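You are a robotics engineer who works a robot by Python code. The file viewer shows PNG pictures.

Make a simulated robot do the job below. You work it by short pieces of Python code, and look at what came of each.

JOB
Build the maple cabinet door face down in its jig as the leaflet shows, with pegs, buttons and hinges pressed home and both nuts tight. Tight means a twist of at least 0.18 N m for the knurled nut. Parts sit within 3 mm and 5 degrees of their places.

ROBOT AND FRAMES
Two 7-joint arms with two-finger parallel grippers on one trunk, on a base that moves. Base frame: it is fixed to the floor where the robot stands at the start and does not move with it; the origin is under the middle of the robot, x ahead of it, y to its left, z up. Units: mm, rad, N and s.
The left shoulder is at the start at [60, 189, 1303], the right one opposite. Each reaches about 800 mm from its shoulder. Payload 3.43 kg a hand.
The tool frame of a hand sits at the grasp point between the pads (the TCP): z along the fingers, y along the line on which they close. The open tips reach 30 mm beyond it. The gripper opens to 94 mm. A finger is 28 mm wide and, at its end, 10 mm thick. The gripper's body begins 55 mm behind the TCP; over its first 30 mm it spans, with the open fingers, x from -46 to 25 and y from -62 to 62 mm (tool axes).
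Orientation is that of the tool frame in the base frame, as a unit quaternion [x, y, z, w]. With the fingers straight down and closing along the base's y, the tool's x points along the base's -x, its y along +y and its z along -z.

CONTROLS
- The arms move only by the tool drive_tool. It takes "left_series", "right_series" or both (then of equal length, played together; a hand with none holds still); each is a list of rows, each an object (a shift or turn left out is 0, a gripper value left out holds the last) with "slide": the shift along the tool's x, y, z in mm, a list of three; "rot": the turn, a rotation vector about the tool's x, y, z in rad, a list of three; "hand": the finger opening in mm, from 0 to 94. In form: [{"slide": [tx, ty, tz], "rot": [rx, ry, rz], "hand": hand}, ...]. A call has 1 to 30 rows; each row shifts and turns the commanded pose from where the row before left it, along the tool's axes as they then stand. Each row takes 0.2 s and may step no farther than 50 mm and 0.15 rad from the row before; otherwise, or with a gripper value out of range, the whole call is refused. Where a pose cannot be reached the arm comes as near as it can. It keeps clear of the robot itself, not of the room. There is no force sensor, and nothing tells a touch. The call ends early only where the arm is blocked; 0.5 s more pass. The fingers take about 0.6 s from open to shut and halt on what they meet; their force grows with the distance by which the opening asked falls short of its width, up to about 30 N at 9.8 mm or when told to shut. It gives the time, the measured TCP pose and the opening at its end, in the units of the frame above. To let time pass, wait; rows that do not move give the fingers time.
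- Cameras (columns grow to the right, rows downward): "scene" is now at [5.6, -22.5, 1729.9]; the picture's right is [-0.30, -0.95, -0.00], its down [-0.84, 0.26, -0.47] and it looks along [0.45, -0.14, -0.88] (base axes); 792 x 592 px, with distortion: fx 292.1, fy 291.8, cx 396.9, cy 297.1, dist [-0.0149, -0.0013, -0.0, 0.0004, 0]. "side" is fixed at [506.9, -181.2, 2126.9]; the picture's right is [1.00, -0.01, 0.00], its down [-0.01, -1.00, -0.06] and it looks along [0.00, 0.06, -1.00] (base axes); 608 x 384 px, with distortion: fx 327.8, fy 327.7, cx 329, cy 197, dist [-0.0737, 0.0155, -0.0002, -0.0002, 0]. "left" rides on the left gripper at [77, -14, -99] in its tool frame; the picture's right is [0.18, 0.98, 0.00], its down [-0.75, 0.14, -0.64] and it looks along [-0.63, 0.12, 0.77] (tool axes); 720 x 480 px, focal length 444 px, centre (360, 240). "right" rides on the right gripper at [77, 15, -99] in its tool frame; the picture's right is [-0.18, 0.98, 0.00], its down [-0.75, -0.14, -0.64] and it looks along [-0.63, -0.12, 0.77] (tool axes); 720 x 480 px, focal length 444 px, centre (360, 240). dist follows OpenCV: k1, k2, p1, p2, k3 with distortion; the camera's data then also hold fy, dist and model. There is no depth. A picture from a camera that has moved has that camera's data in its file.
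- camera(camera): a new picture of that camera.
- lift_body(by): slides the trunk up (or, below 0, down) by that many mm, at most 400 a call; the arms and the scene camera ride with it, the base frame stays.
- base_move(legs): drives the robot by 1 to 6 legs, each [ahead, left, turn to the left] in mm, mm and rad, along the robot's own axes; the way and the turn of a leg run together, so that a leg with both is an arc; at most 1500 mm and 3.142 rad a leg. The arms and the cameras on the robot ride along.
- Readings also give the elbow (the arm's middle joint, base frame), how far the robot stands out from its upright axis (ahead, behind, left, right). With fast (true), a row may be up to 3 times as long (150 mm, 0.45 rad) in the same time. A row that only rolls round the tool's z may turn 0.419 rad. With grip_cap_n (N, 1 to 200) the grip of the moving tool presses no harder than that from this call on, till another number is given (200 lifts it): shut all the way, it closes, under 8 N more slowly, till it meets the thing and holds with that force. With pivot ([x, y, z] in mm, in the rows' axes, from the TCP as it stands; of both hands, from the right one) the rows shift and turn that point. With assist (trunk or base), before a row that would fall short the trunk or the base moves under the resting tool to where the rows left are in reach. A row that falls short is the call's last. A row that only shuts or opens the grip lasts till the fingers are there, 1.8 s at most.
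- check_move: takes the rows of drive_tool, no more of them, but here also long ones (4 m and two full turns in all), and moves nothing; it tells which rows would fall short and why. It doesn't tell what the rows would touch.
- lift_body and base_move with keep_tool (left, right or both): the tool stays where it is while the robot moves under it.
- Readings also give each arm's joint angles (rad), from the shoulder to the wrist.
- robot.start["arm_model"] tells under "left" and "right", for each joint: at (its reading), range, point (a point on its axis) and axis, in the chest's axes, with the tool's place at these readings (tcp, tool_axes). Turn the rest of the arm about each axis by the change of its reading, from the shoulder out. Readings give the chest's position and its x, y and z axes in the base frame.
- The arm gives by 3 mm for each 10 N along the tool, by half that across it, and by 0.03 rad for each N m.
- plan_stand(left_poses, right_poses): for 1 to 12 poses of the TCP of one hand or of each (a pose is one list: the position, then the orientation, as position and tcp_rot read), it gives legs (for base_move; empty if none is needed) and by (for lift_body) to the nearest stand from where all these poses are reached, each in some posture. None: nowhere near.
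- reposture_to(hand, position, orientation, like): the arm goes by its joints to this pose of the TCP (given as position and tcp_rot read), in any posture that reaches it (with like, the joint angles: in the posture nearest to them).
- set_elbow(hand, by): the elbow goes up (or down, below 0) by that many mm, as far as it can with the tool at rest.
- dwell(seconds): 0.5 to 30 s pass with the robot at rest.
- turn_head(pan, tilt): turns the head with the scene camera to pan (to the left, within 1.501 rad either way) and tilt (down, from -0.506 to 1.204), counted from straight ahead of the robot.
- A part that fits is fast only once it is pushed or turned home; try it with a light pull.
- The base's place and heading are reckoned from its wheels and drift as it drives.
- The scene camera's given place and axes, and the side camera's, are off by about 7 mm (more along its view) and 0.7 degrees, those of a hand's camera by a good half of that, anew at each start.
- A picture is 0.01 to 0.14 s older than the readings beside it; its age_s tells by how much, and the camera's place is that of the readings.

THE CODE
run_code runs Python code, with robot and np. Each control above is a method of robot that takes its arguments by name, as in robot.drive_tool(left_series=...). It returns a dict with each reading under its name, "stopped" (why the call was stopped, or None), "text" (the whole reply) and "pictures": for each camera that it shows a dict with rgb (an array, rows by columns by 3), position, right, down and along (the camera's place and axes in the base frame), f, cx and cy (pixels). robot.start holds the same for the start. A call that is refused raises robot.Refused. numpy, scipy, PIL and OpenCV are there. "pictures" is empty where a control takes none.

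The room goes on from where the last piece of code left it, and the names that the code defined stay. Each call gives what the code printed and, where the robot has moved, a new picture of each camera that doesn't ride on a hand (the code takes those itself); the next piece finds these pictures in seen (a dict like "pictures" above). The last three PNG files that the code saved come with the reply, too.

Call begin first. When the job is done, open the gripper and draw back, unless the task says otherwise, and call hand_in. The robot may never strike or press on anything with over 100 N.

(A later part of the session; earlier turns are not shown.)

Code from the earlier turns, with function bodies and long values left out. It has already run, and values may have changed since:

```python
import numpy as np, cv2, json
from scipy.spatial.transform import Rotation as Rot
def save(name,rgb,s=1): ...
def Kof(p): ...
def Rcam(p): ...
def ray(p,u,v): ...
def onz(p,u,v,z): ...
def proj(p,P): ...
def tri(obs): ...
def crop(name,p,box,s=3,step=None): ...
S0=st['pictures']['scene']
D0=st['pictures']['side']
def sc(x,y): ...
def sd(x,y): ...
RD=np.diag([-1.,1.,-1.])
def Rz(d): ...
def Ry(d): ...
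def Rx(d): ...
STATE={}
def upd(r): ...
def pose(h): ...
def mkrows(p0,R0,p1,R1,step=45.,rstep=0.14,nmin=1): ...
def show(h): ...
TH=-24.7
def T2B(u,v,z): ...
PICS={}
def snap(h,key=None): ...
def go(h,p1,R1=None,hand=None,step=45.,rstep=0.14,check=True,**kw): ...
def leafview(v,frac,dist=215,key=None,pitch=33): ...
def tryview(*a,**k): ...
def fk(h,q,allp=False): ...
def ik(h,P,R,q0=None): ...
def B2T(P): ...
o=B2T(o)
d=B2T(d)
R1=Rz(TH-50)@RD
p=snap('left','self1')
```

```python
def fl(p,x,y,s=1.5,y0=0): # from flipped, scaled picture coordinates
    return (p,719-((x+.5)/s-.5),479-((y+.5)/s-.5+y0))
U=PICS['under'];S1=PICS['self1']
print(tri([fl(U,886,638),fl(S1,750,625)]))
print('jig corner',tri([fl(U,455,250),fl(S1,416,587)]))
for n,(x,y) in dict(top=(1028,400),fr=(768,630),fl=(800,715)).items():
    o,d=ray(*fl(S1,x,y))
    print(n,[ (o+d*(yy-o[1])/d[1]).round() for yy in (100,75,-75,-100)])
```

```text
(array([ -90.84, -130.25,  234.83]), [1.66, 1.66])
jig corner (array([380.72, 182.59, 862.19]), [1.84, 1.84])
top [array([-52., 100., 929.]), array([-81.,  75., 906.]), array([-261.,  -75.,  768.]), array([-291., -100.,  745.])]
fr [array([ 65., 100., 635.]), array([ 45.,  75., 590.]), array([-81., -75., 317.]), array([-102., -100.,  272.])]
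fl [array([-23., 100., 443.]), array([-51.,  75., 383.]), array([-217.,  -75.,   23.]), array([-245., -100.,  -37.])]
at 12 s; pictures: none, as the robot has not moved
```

```python
go('left',[340,220,1200],RD); show('left')
go('right',[230,-400,1200],RD); go('right',[340,-220,1200],RD); show('right')
t=T2B(40,120,0)
r=upd(robot.base_move(legs=[[float(t[0]),float(t[1]),0.],[0.,0.,float(np.radians(TH))]])); print(r['text'])
r=upd(robot.turn_head(pan=0.,tilt=1.0))
```

```text
left p [ 341.5  219.8 1199.5] z [0.004, -0.0, -1.0] y [0.002, 1.0, 0.0] gap 93.9 q [0.112, 0.087, 0.23, 2.206, -0.002, 0.614, -0.113] elb [154.6, 199.7, 1605.3] chest z 1305.8
right p [ 340.9 -221.5 1199.4] z [-0.002, -0.002, -1.0] y [-0.002, 1.0, -0.002] gap 94.3 q [0.11, 0.03, 0.335, 2.136, -0.002, 0.641, -0.108] elb [154.1, -198.9, 1600.6] chest z 1306.0
time_s: 21.4
left_position: [489.7, 146.9, 1198.7]
left_tcp_rot: [0.215, 0.977, 0.002, 0.0]
left_finger_gap: 93.9
left_joint angles: [0.11, 0.089, 0.23, 2.203, -0.007, 0.618, -0.106]
left_elbow: [314.8, 207.5, 1603.3]
right_position: [304.7, -252.3, 1198.6]
right_tcp_rot: [0.215, 0.977, -0.001, 0.001]
right_finger_gap: 94.3
right_joint angles: [0.11, 0.03, 0.335, 2.138, -0.002, 0.637, -0.106]
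right_elbow: [142.7, -155.0, 1599.9]
trunk travel left (down, up): [-879.0, 111.0]
robot x, y, heading: [88.2, 89.7, -0.43]
stands out: [389.0, 260.0, 282.0, 282.0]
chest position: [87.2, 90.7, 1307.5]
chest axes: [[0.9074, -0.4202, -0.0012], [0.4202, 0.9074, 0.0002], [0.001, -0.0007, 1.0]]
head pan, tilt: [-0.302, 1.077]
at 23 s; pictures: scene, side
```

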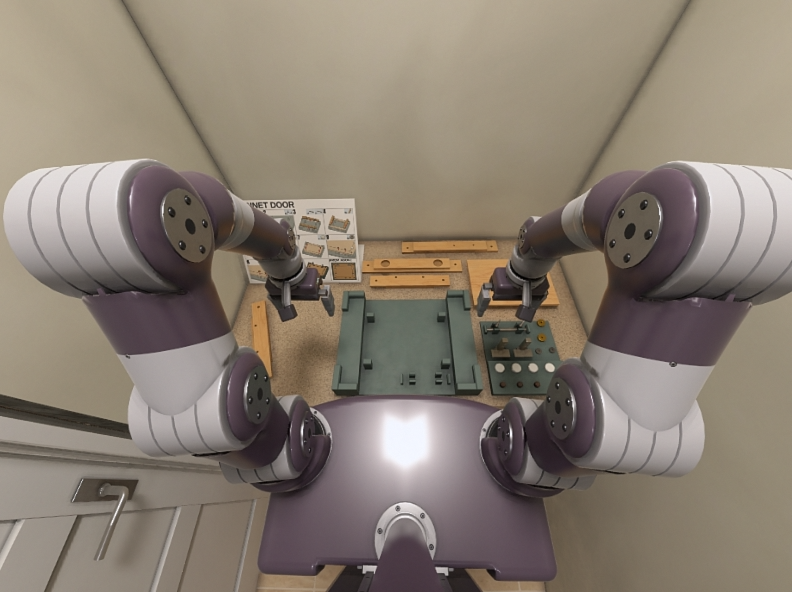

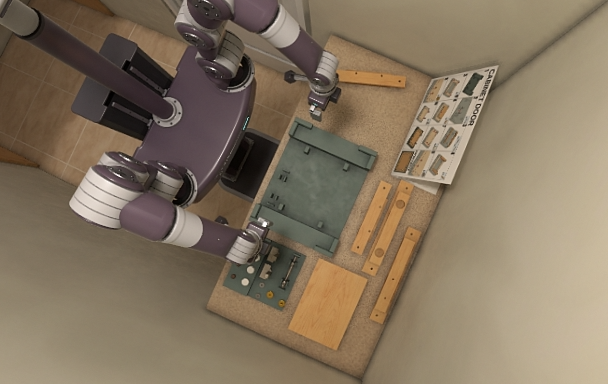

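```python
lib4 = r'''
WA=Rz(-TH); Wt=np.zeros(3)   # base -> table frame
def pose(h):
    return WA@np.array(STATE[h+'_position'],float)+Wt, WA@Rot.from_quat(STATE[h+'_tcp_rot']).as_matrix()
def toT(p):
    p=dict(p); p['position']=WA@np.array(p['position'],float)+Wt
    for k in('right','down','along'): p[k]=WA@np.array(p[k],float)
    return p
CAL={}
def setcam(p):
    h=p['cam']
    if h in CAL:
        t,Rc=CAL[h][:2]; p['position']=p['tp']+p['tR']@t; M=p['tR']@Rc
        p['right'],p['down'],p['along']=M[:,0],M[:,1],M[:,2]
        if len(CAL[h])>2: p['f']=CAL[h][2]
    return p
def snap(h,key=None):
    r=robot.camera(camera=h); p=toT(r['pictures'][h]); p['cam']=h
    if h in('left','right'):
        p['tp'],p['tR']=pose(h); p['raw']=(p['position'].copy(),Rcam(p)); p['gap']=STATE[h+'_finger_gap']; setcam(p)
    if key: PICS[key]=p
    return p
def basepos():
    x,y,a=STATE['robot x, y, heading']; return (WA@np.array([x,y,0])+Wt)[:2], np.degrees(a)-TH
CAMOFF={'left':np.array([77,-14,-99.]),'right':np.array([77,15,-99.])}
def flip(name,p,s=1.5,y0=0): save(name,p['rgb'][::-1,::-1][y0:],s)
'''
open('lib4.py','w').write(lib4); exec(lib4)
r=upd(robot.base_move(legs=[[180.,0.,0.]])); print(r['stopped'],basepos())
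def leafview(v,frac,dist=215,key=None,pitch=33):
    tgt=np.array([691+157*frac,v,860+245*frac]); a=np.radians(pitch+23)
    cam=tgt-dist*np.array([np.sin(a),0,-np.cos(a)])
    R1=Rz(-10)@Ry(-pitch)@RD
    p1=cam-R1@CAMOFF['left']
    go('left',p1,R1); show('left')
    return snap('left',key)
p=tryview(560,0.70,dist=240,key='leafA')
if p: flip('a.png',p,2,140)
p=tryview(400,0.70,dist=240,key='leafB')
if p: flip('b.png',p,2,140)
```

```text
None (array([217.17, 117.5 ]), np.float64(-0.166368308677729))
left p [ 717.32  552.82 1127.1 ] z [0.536, -0.09, -0.839] y [0.167, 0.986, 0.001] gap 93.9 q [0.688, 0.471, 0.595, 1.426, 1.077, 0.485, -1.791] elb [603.4, 214.6, 1495.9] chest z 1305.0
left p [ 721.11  393.1  1123.4 ] z [0.543, -0.091, -0.835] y [0.175, 0.985, 0.006] gap 93.9 q [0.318, 0.108, 0.97, 1.517, 1.511, 0.258, -1.93] elb [558.5, 139.0, 1506.7] chest z 1307.3
at 28 s; pictures: scene, side, a.png, b.png
```

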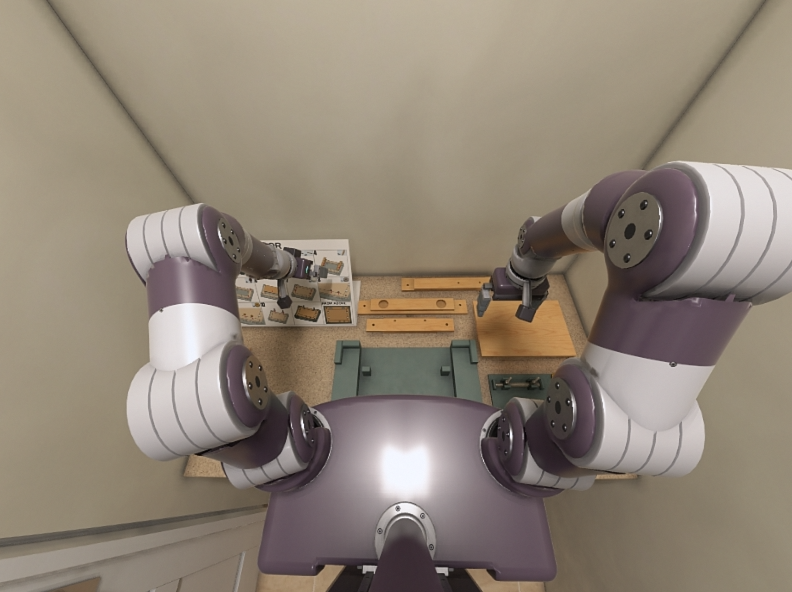

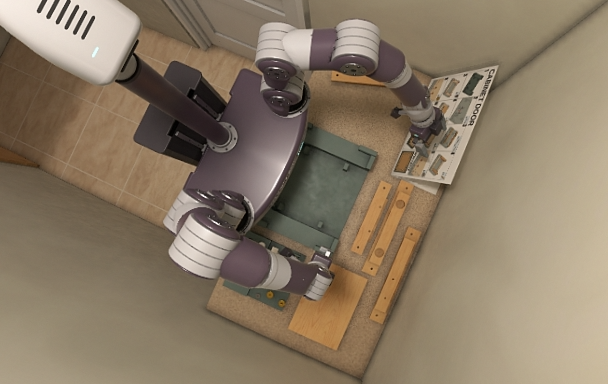

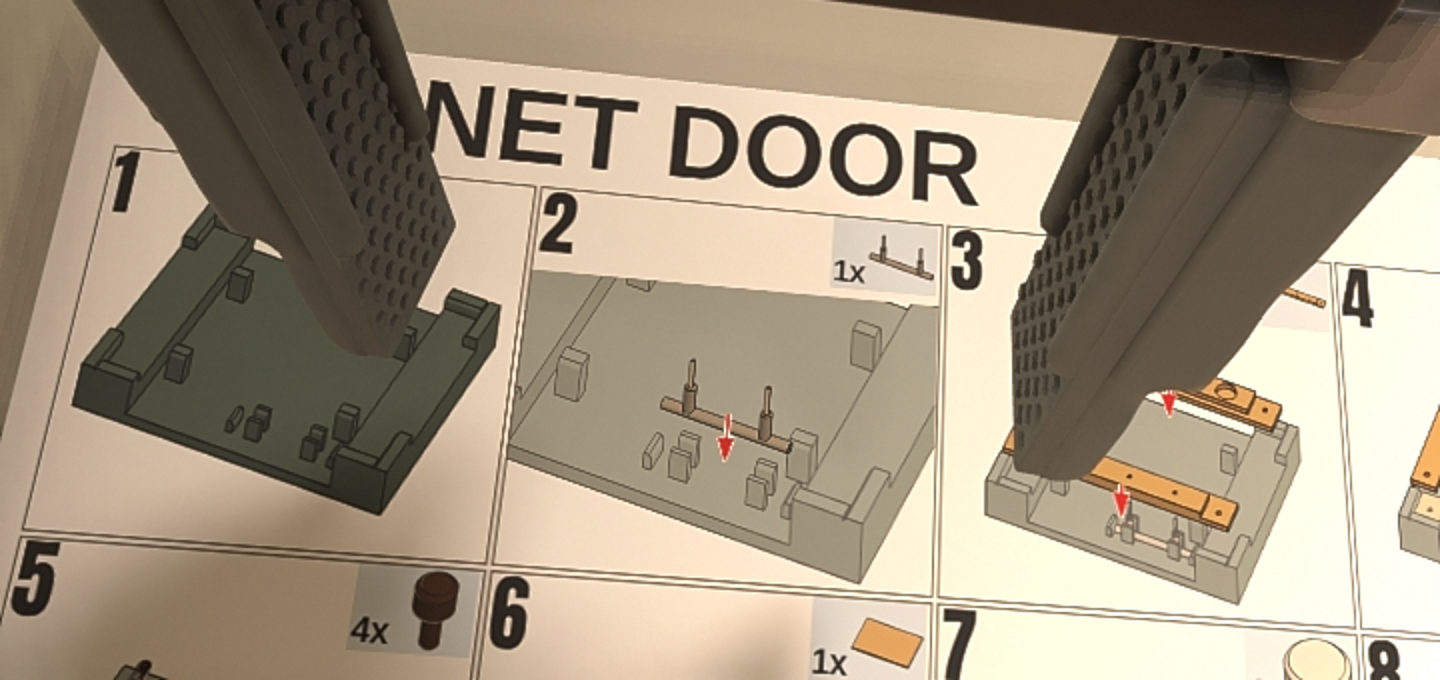

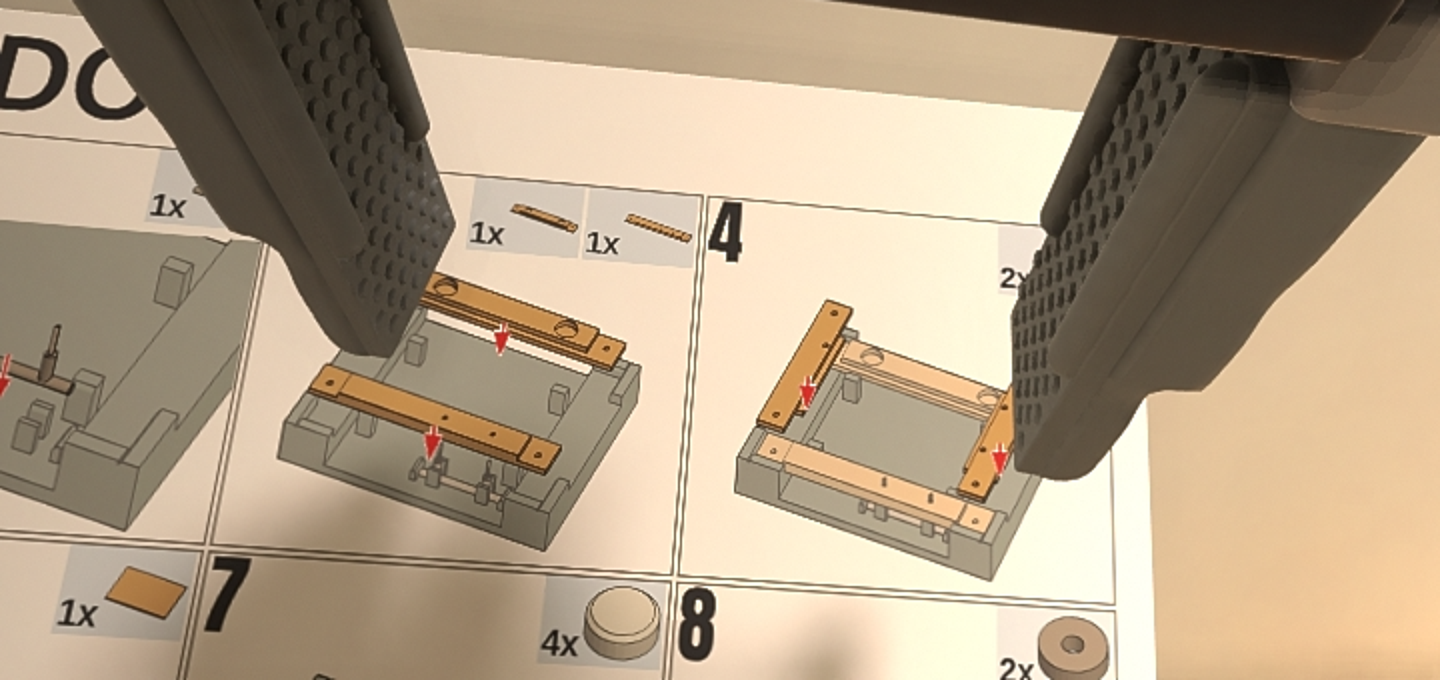

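```python
p=tryview(390,0.33,dist=240,key='leafC',pitch=28)
if p: flip('a.png',p,2,140)
p=tryview(390,0.12,dist=220,key='leafD',pitch=22)
if p: flip('b.png',p,2,140)
p=tryview(560,0.2,dist=260,key='leafE',pitch=22)
if p: flip('c.png',p,2,140)
```

```text
left p [ 670.63  384.4  1041.2 ] z [0.462, -0.094, -0.882] y [0.18, 0.984, -0.01] gap 93.9 q [0.323, 0.068, 1.309, 1.37, 1.737, 0.239, -2.187] elb [554.9, 141.9, 1461.6] chest z 1303.7
left p [663.64 384.05 982.3 ] z [0.366, -0.062, -0.928] y [0.177, 0.984, 0.004] gap 93.9 q [0.293, 0.264, 1.328, 1.227, 1.719, 0.164, -2.157] elb [581.2, 130.6, 1416.3] chest z 1303.1
left p [ 647.23  557.57 1029.6 ] z [0.368, -0.057, -0.928] y [0.168, 0.986, 0.006] gap 93.9 q [0.74, 0.602, 0.648, 1.491, 1.101, 0.33, -1.95] elb [624.6, 234.8, 1456.2] chest z 1307.6
at 32 s; pictures: scene, side, a.png, b.png, c.png
```

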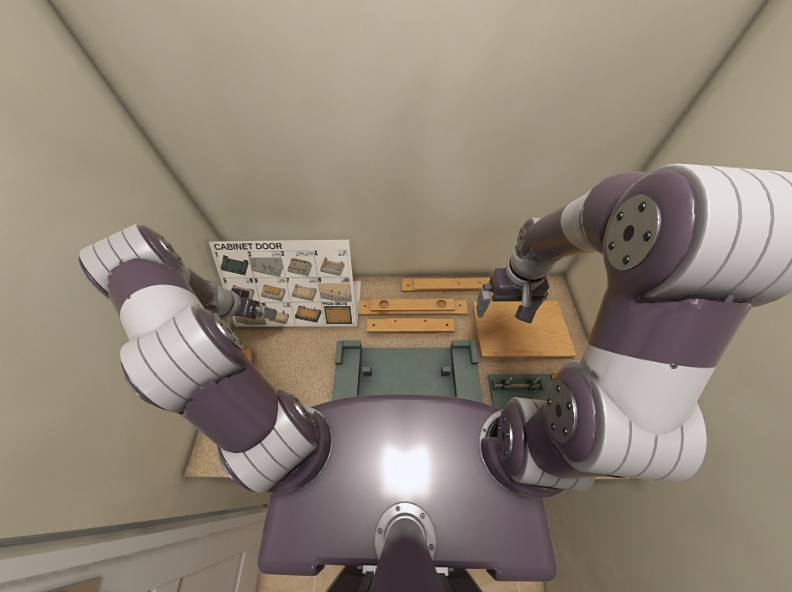

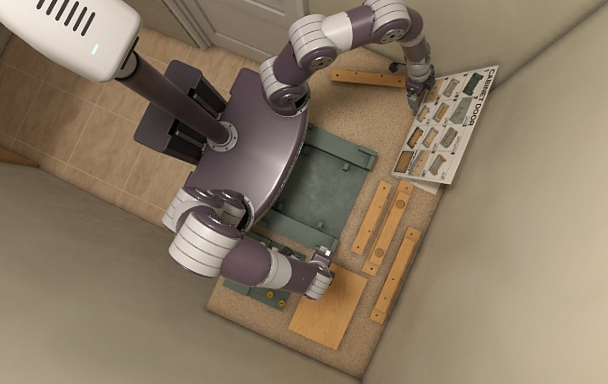

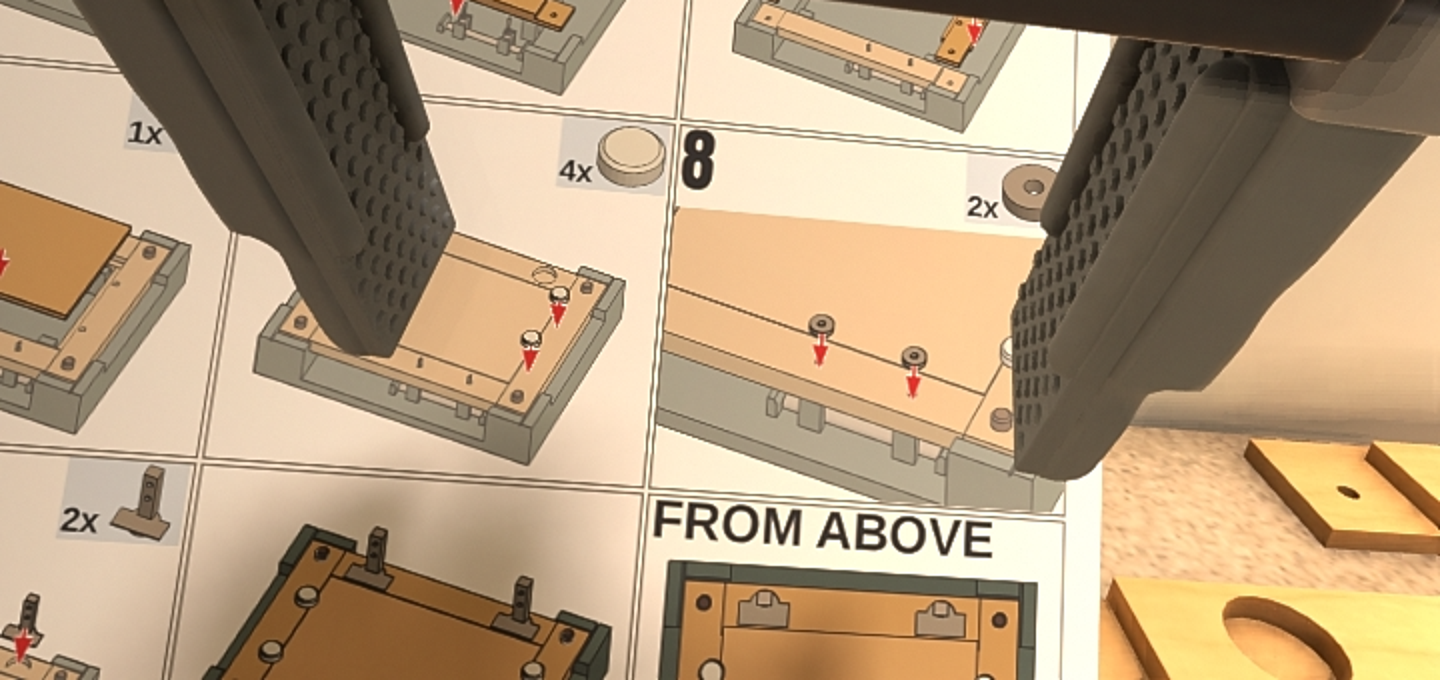

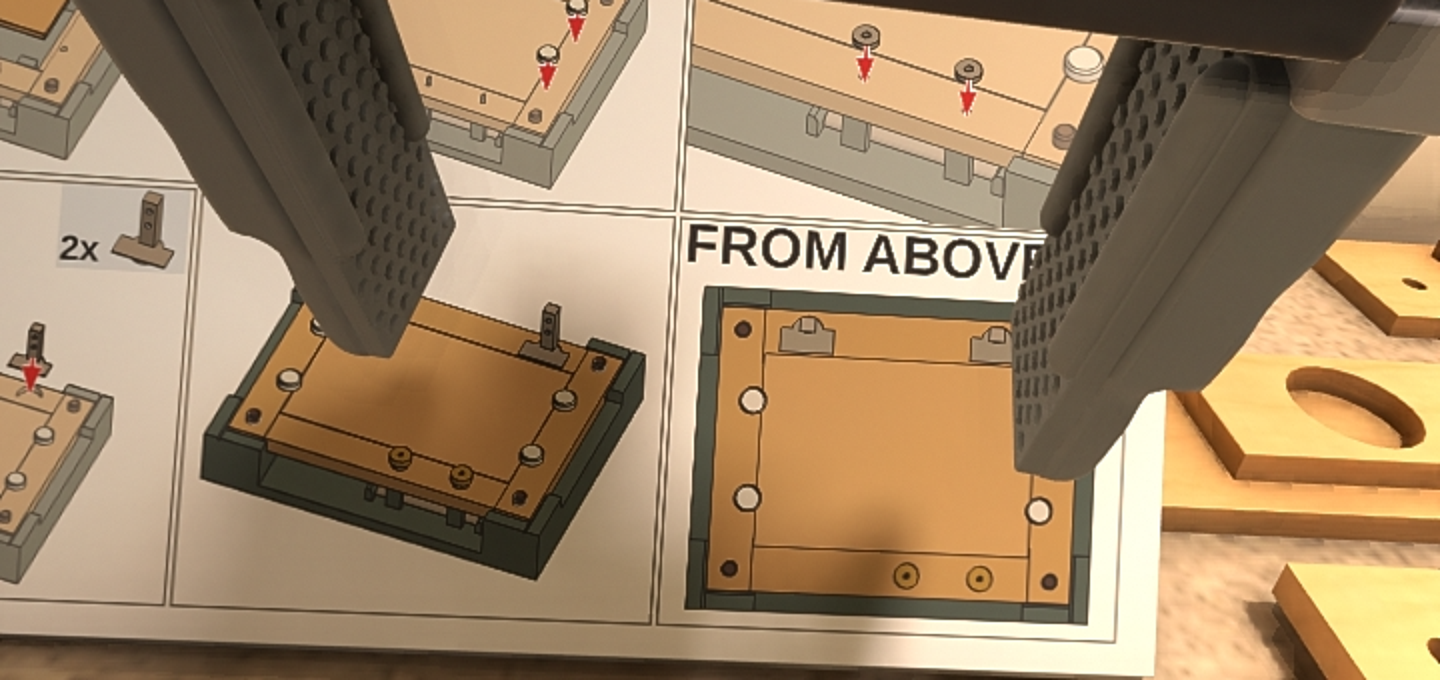

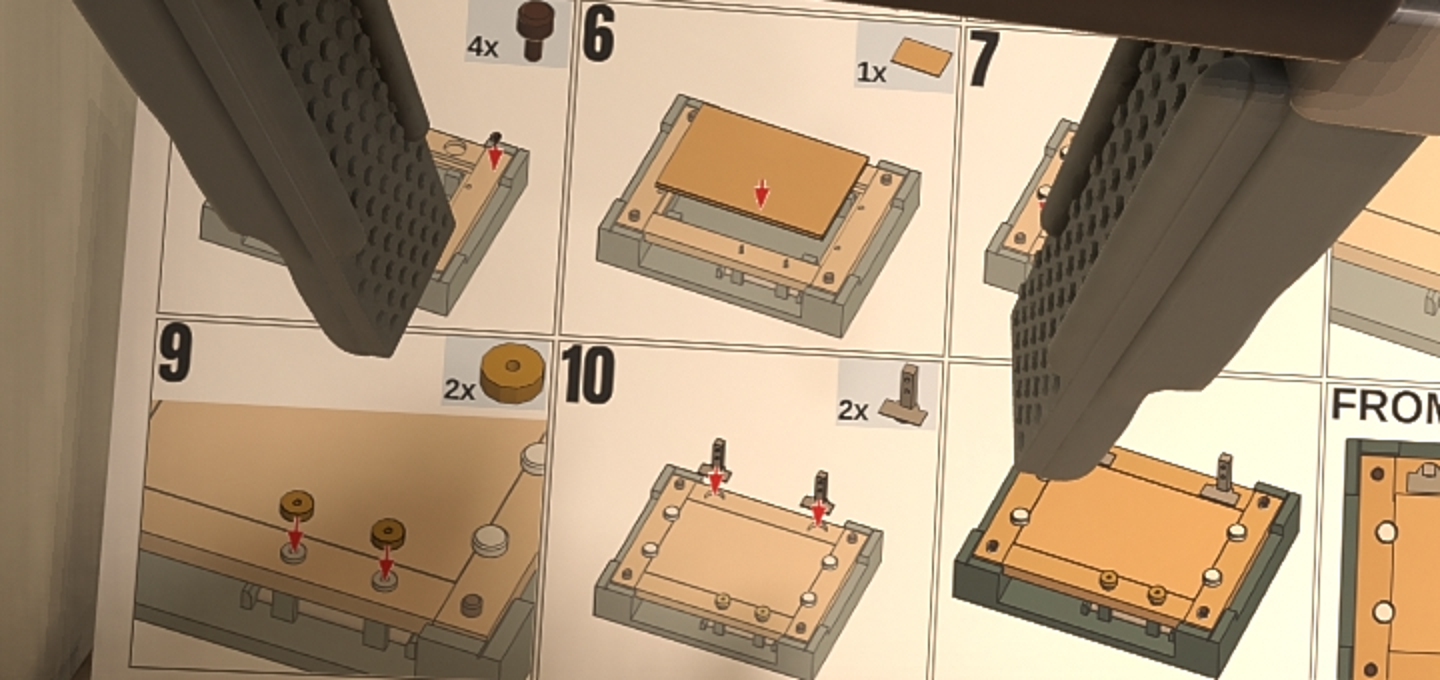

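```python
go('left',[600,400,1080],RD); 
go('left',[660,200,1020],Rz(-10)@RD); show('left'); p=snap('left','fL1'); flip('a.png',p,2,140)
go('left',[690,170,960],Rz(-10)@RD); show('left'); p=snap('left','fL2')
go('left',[560,380,1100],RD)
go('right',[730,-60,1020],Rz(10)@RD); show('right'); p=snap('right','fR1'); flip('b.png',p,2,140)
go('right',[600,-240,1060],Rz(10)@RD); show('right'); p=snap('right','fR2'); flip('c.png',p,2,140)
```

```text
left p [ 658.72  200.17 1018.8 ] z [-0.008, 0.003, -1.0] y [0.173, 0.985, 0.001] gap 93.9 q [-0.271, 0.913, 0.026, 1.888, 0.002, 0.319, 0.098] elb [596.7, -18.3, 1474.0] chest z 1308.2
left p [692.67 170.88 959.8 ] z [0.002, 0.0, -1.0] y [0.173, 0.985, 0.001] gap 93.9 q [-0.314, 1.14, 0.012, 1.635, -0.002, 0.351, 0.145] elb [606.9, -45.8, 1410.9] chest z 1307.9
right p [ 729.14  -61.33 1020.  ] z [0.0, 0.0, -1.0] y [-0.174, 0.985, 0.0] gap 94.3 q [-0.028, 0.829, 0.375, 1.395, 0.002, 0.541, -0.152] elb [481.7, -292.2, 1440.2] chest z 1308.5
right p [ 598.39 -239.9  1060.5 ] z [0.001, 0.003, -1.0] y [-0.174, 0.985, 0.002] gap 94.3 q [0.485, 0.492, 0.51, 1.768, 0.016, 0.37, -0.677] elb [365.9, -362.0, 1505.1] chest z 1308.2
at 42 s; pictures: scene, side, a.png, b.png, c.png
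```

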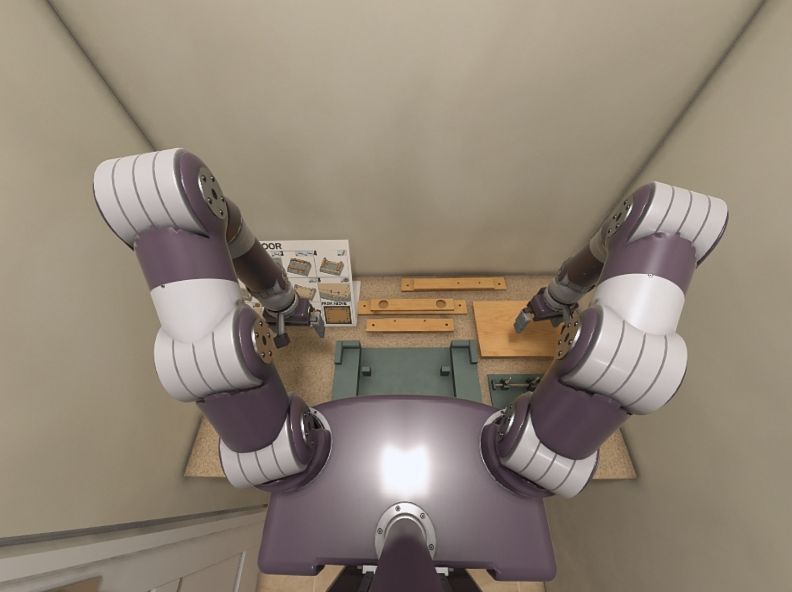

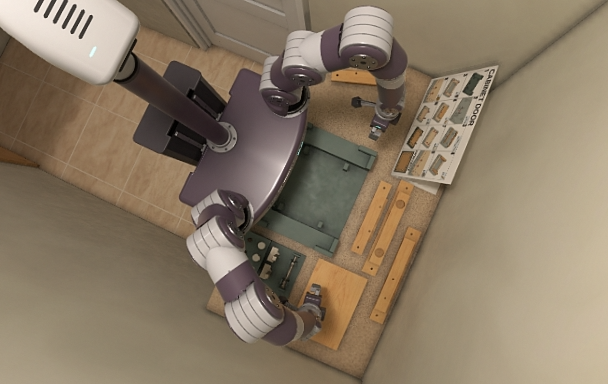

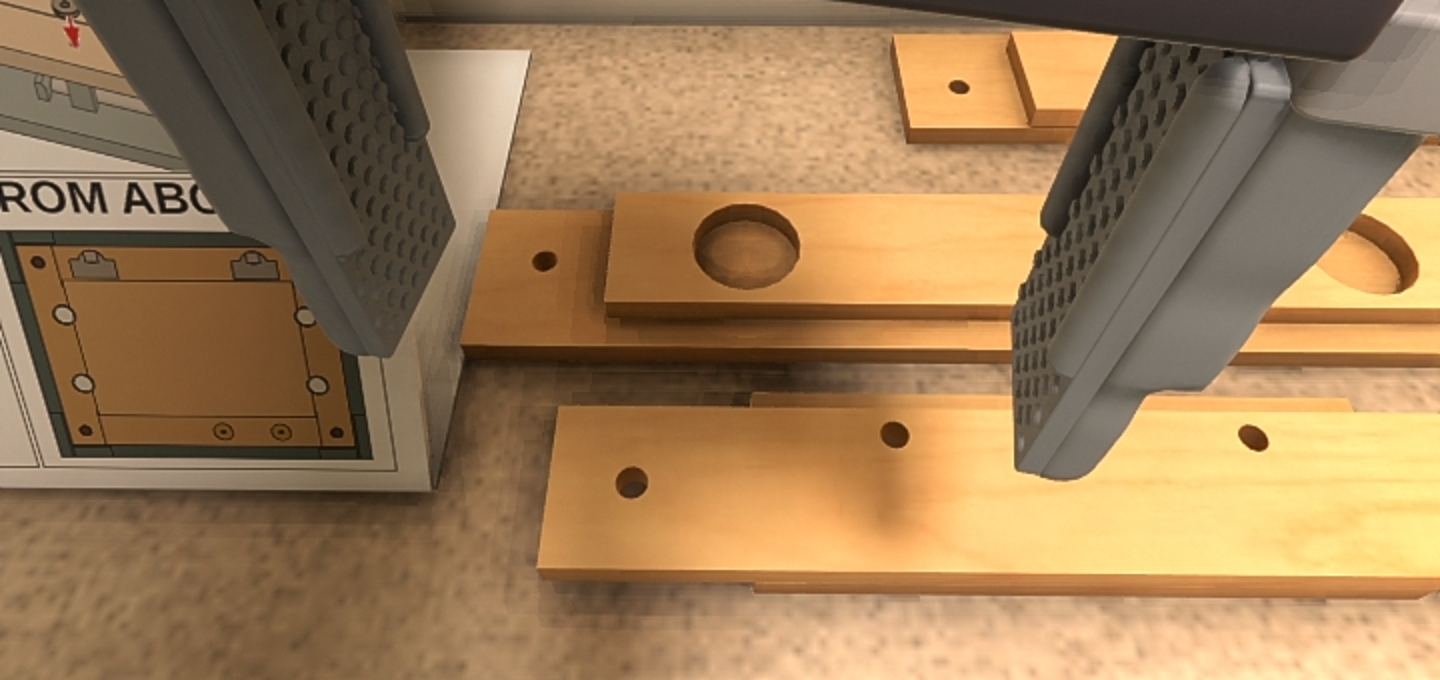

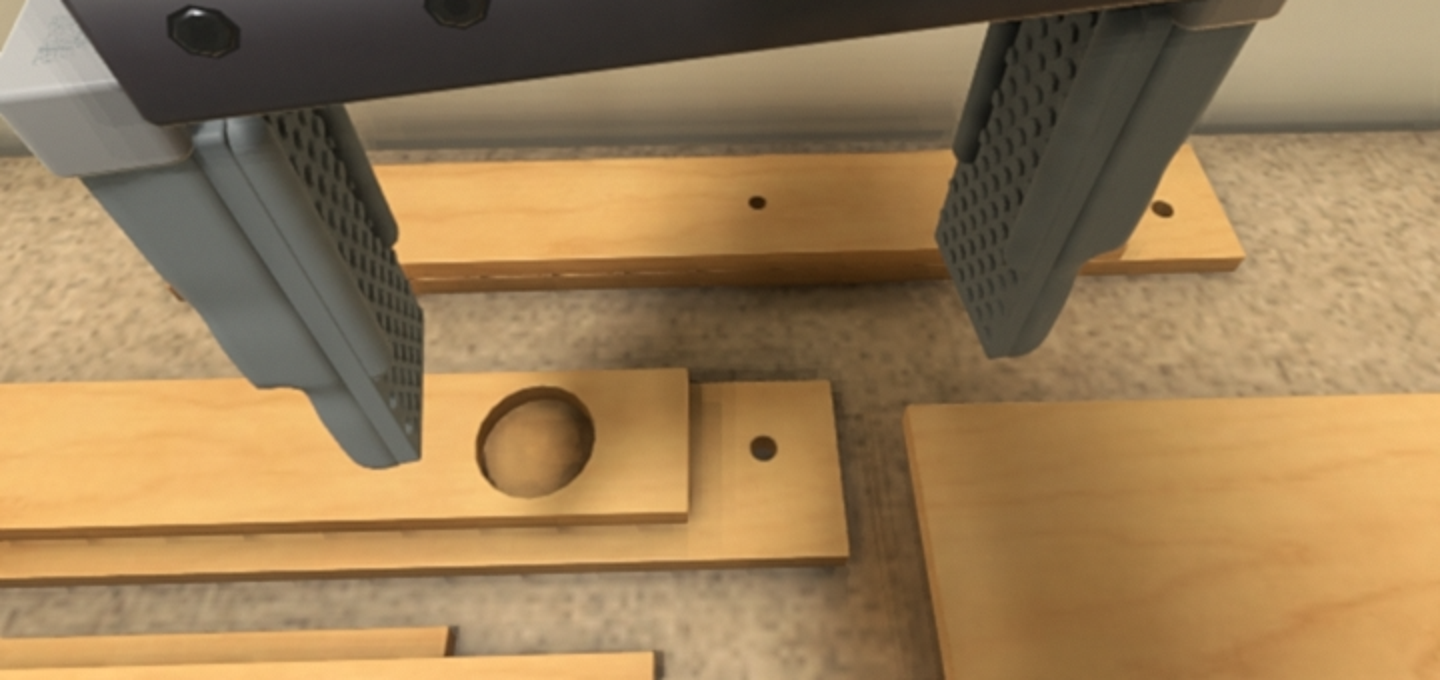

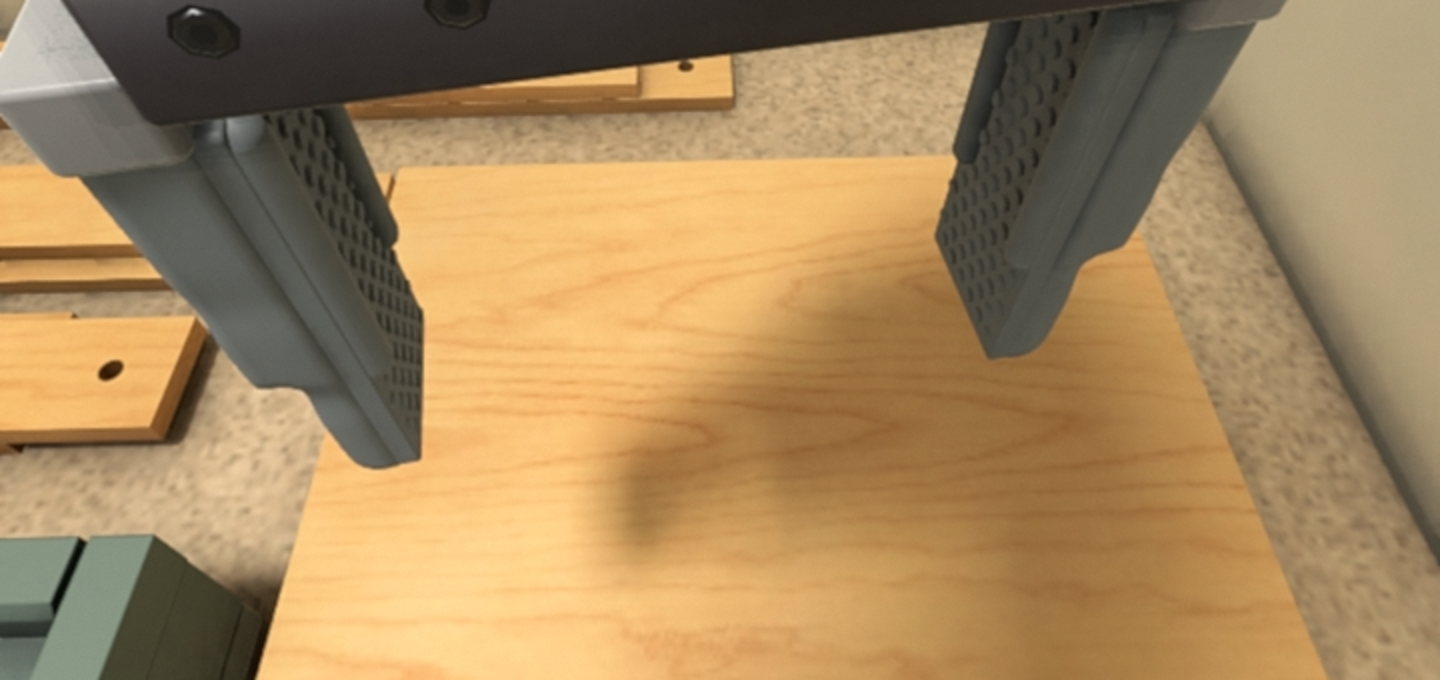

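```python
go('right',[600,-200,1100],RD)
r=upd(robot.base_move(legs=[[-210.,0.,0.]])); print(r['stopped'],basepos())
go('right',[330,-240,1020],Rz(10)@RD); show('right'); p=snap('right','t1'); flip('a.png',p,2,140)
go('right',[420,-240,990],Rz(10)@RD); show('right'); p=snap('right','t2'); flip('b.png',p,2,140)
go('right',[390,-140,1000],Rz(-70)@RD); show('right'); p=snap('right','t3'); flip('c.png',p,2,140)
```

```text
None (array([ 12.84, 119.5 ]), np.float64(-0.28095986770389203))
right p [ 329.5  -240.63 1020.2 ] z [0.006, 0.006, -1.0] y [-0.176, 0.984, 0.005] gap 94.3 q [0.572, 0.482, 0.63, 1.871, 0.037, 0.155, -0.791] elb [155.6, -290.8, 1488.3] chest z 1308.1
right p [ 421.37 -238.88  990.1 ] z [-0.006, -0.006, -1.0] y [-0.174, 0.985, -0.005] gap 94.3 q [0.435, 0.744, 0.52, 1.552, -0.026, 0.328, -0.592] elb [208.8, -302.6, 1439.1] chest z 1308.1
right p [ 389.99 -141.7   999.6 ] z [0.002, -0.001, -1.0] y [0.941, 0.338, 0.001] gap 94.3 q [0.204, 0.567, 0.642, 1.763, -0.002, 0.166, 1.016] elb [227.2, -243.3, 1466.7] chest z 1308.3
at 51 s; pictures: scene, side, a.png, b.png, c.png
```

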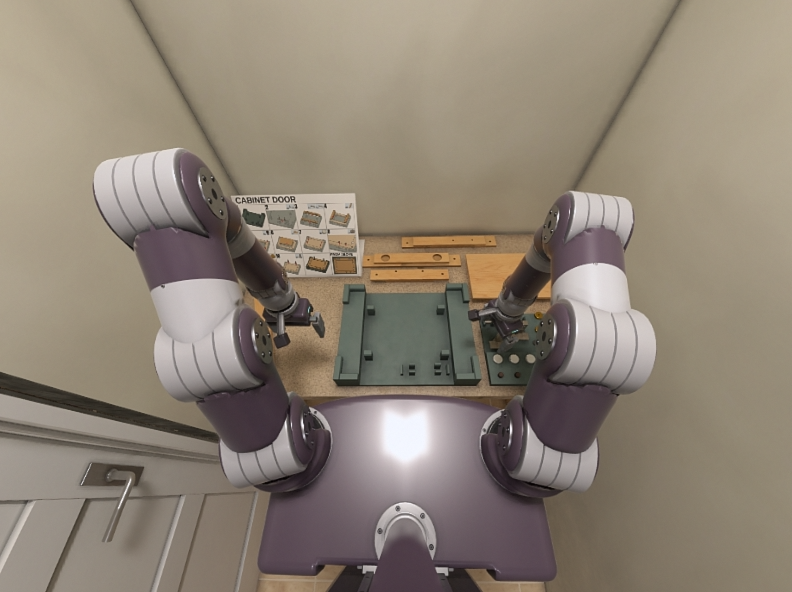

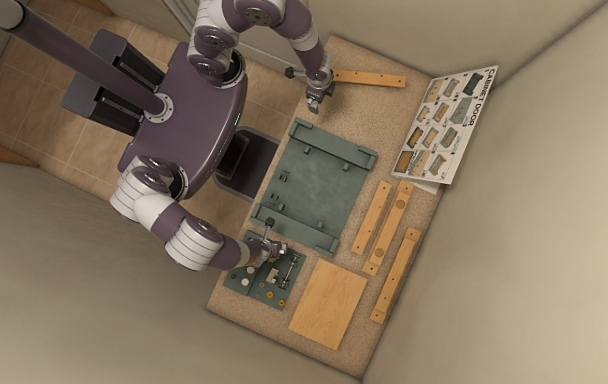

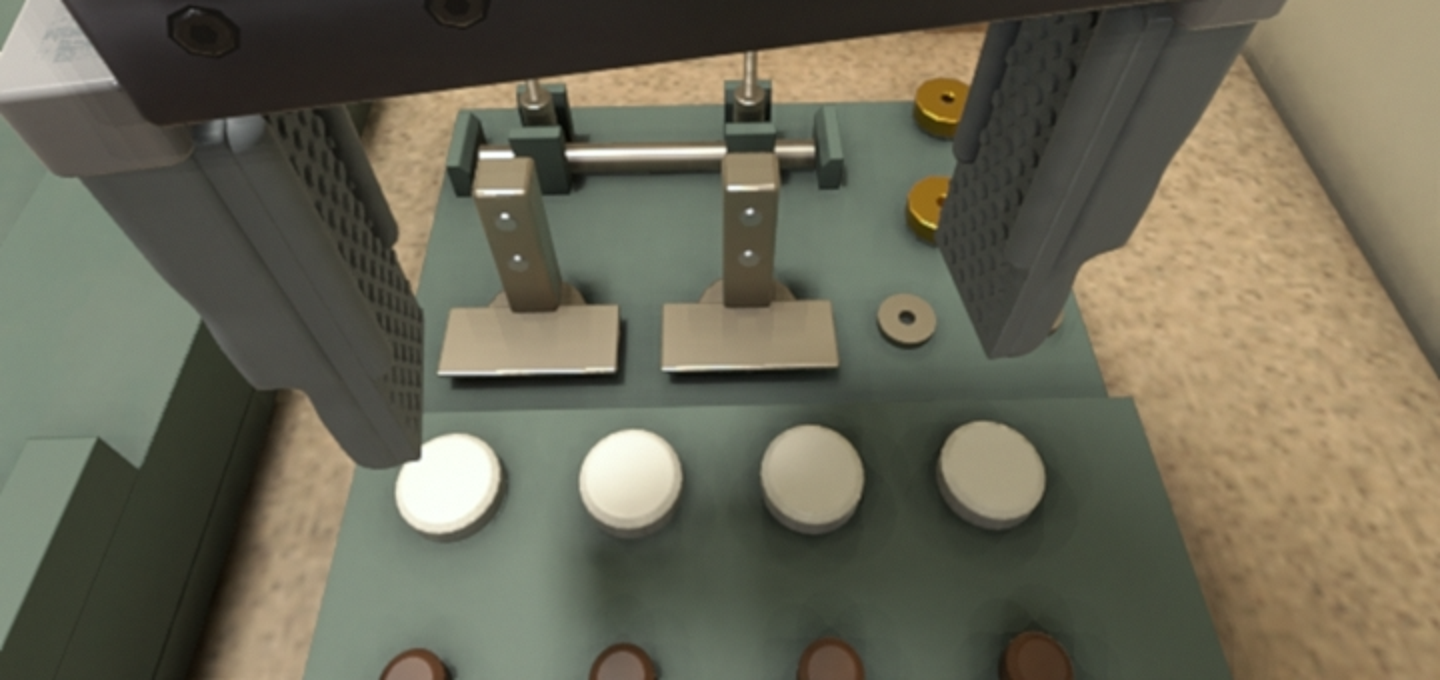

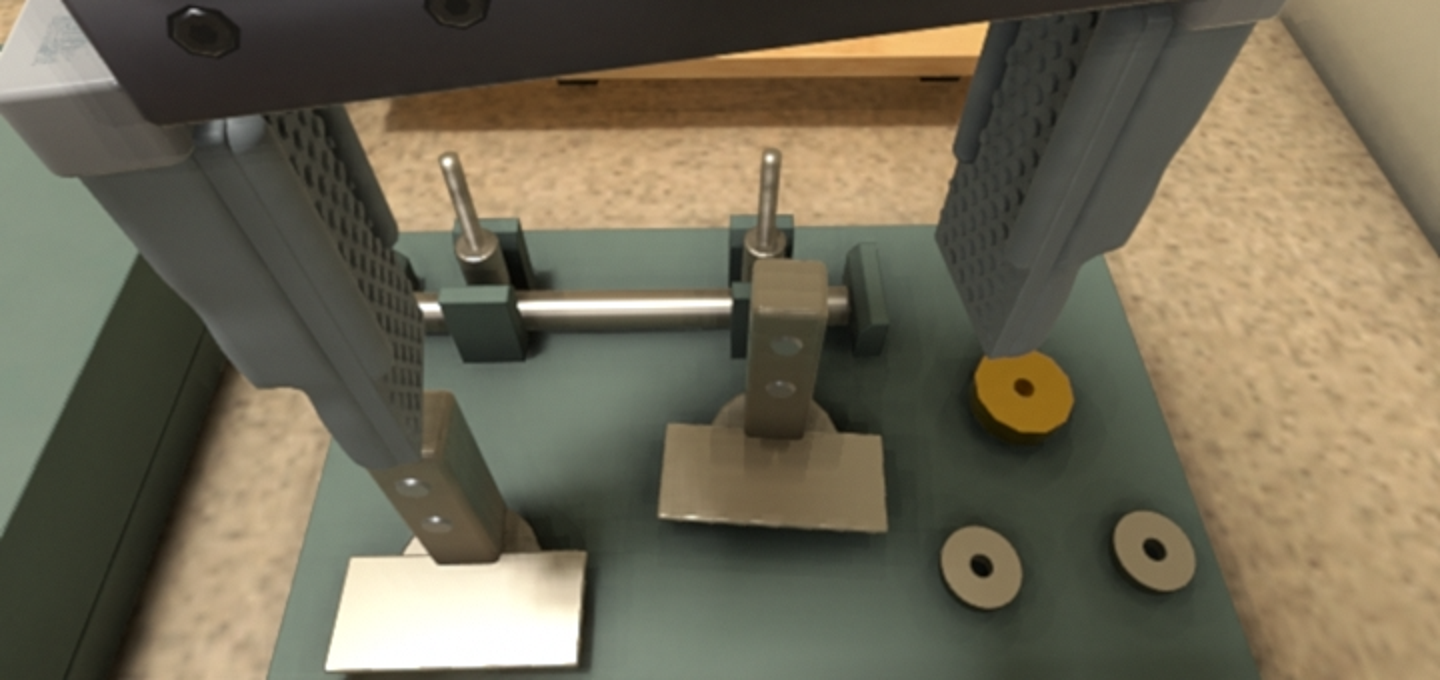

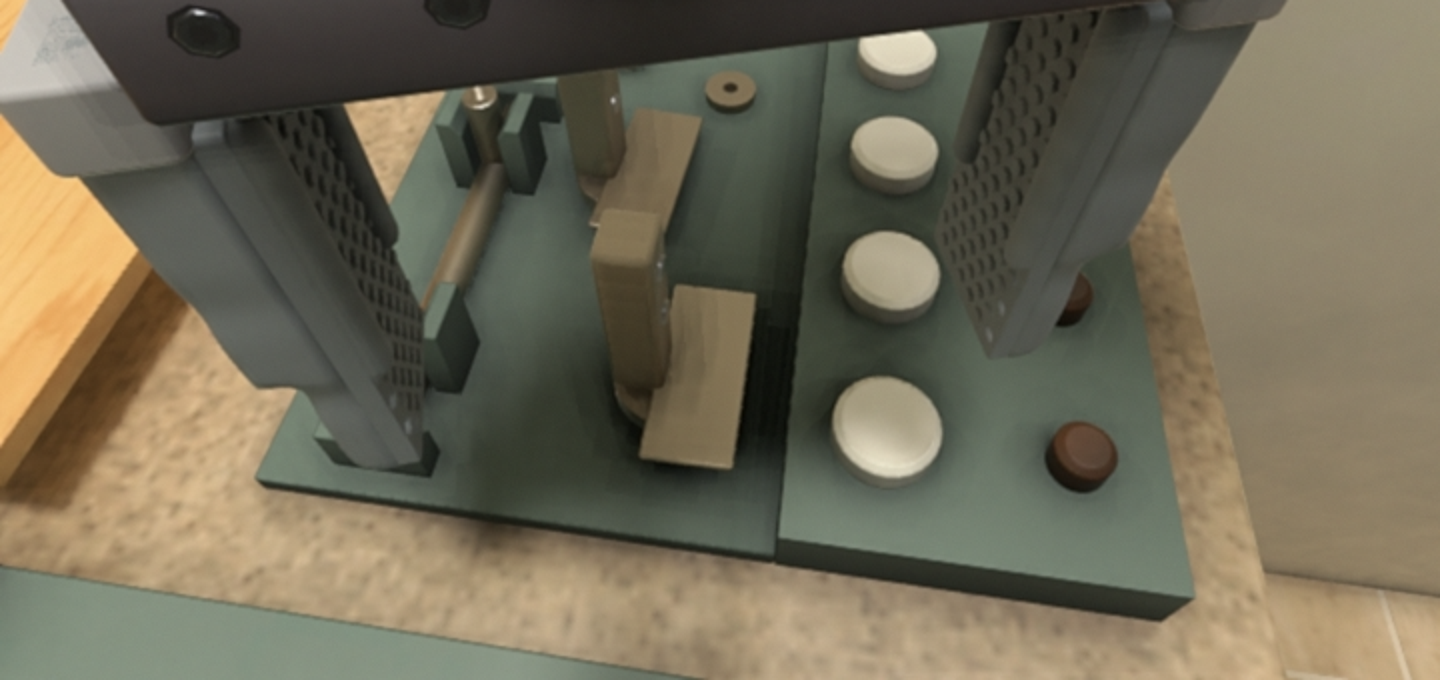

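```python
def F(key,x,y,s=2,y0=140):
    p=PICS[key] if isinstance(key,str) else key
    return (p,719-((x+.5)/s-.5),479-((y+.5)/s-.5+y0))
for n,o in dict(washer=[F('t1',906,318),F('t2',981,566),F('t3',730,88)],
   Lflange_nearL=[F('t1',438,374),F('t2',327,668),F('t3',732,467)],
   Rflange_nearR=[F('t1',838,368),F('t2',886,530),F('t3',701,118)],
   Rflange_nearR23=[F('t2',886,530),F('t3',701,118)],
   Rtop=[F('t2',790,280),F('t1',750,166)],Ltop=[F('t1',503,172),F('t3',628,235)],
   button=[F('t1',448,482),F('t3',887,422)]).items():
    print(n,*tri(o))
print(onz(*F('t1',838,368),883),onz(*F('t2',886,530),883),onz(*F('t3',701,118),883))
go('right',[390,-141,1100]); go('right',[330,-240,1100],Rz(10)@RD);  p=snap('right','t4'); flip('a.png',p,2,140)
d=snap('side')
a=np.array(crop(None,D0,(215,220,320,325),6)); b=np.array(crop(None,d,(215,220,320,325),6)); save('b.png',np.hstack([a,b]))
```

```text
washer [ 410.63 -303.07  870.24] [1.4, 1.27, 1.98]
Lflange_nearL [ 387.95 -154.88  877.02] [1.7, 0.58, 1.39]
Rflange_nearR [ 413.67 -283.89  862.61] [16.55, 7.97, 10.58]
Rflange_nearR23 [ 417.48 -278.88  878.42] [1.26, 1.26]
Rtop [ 522.24 -261.38  824.03] [5.41, 5.41]
Ltop [ 417.29 -181.48  936.17] [0.81, 0.81]
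button [ 349.28 -168.36  887.47] [2.13, 2.13]
[ 383.48 -276.99  883.  ] [ 414.59 -277.65  883.  ] [ 417.86 -275.03  883.  ]
at 55 s; pictures: scene, side, a.png, b.png
```

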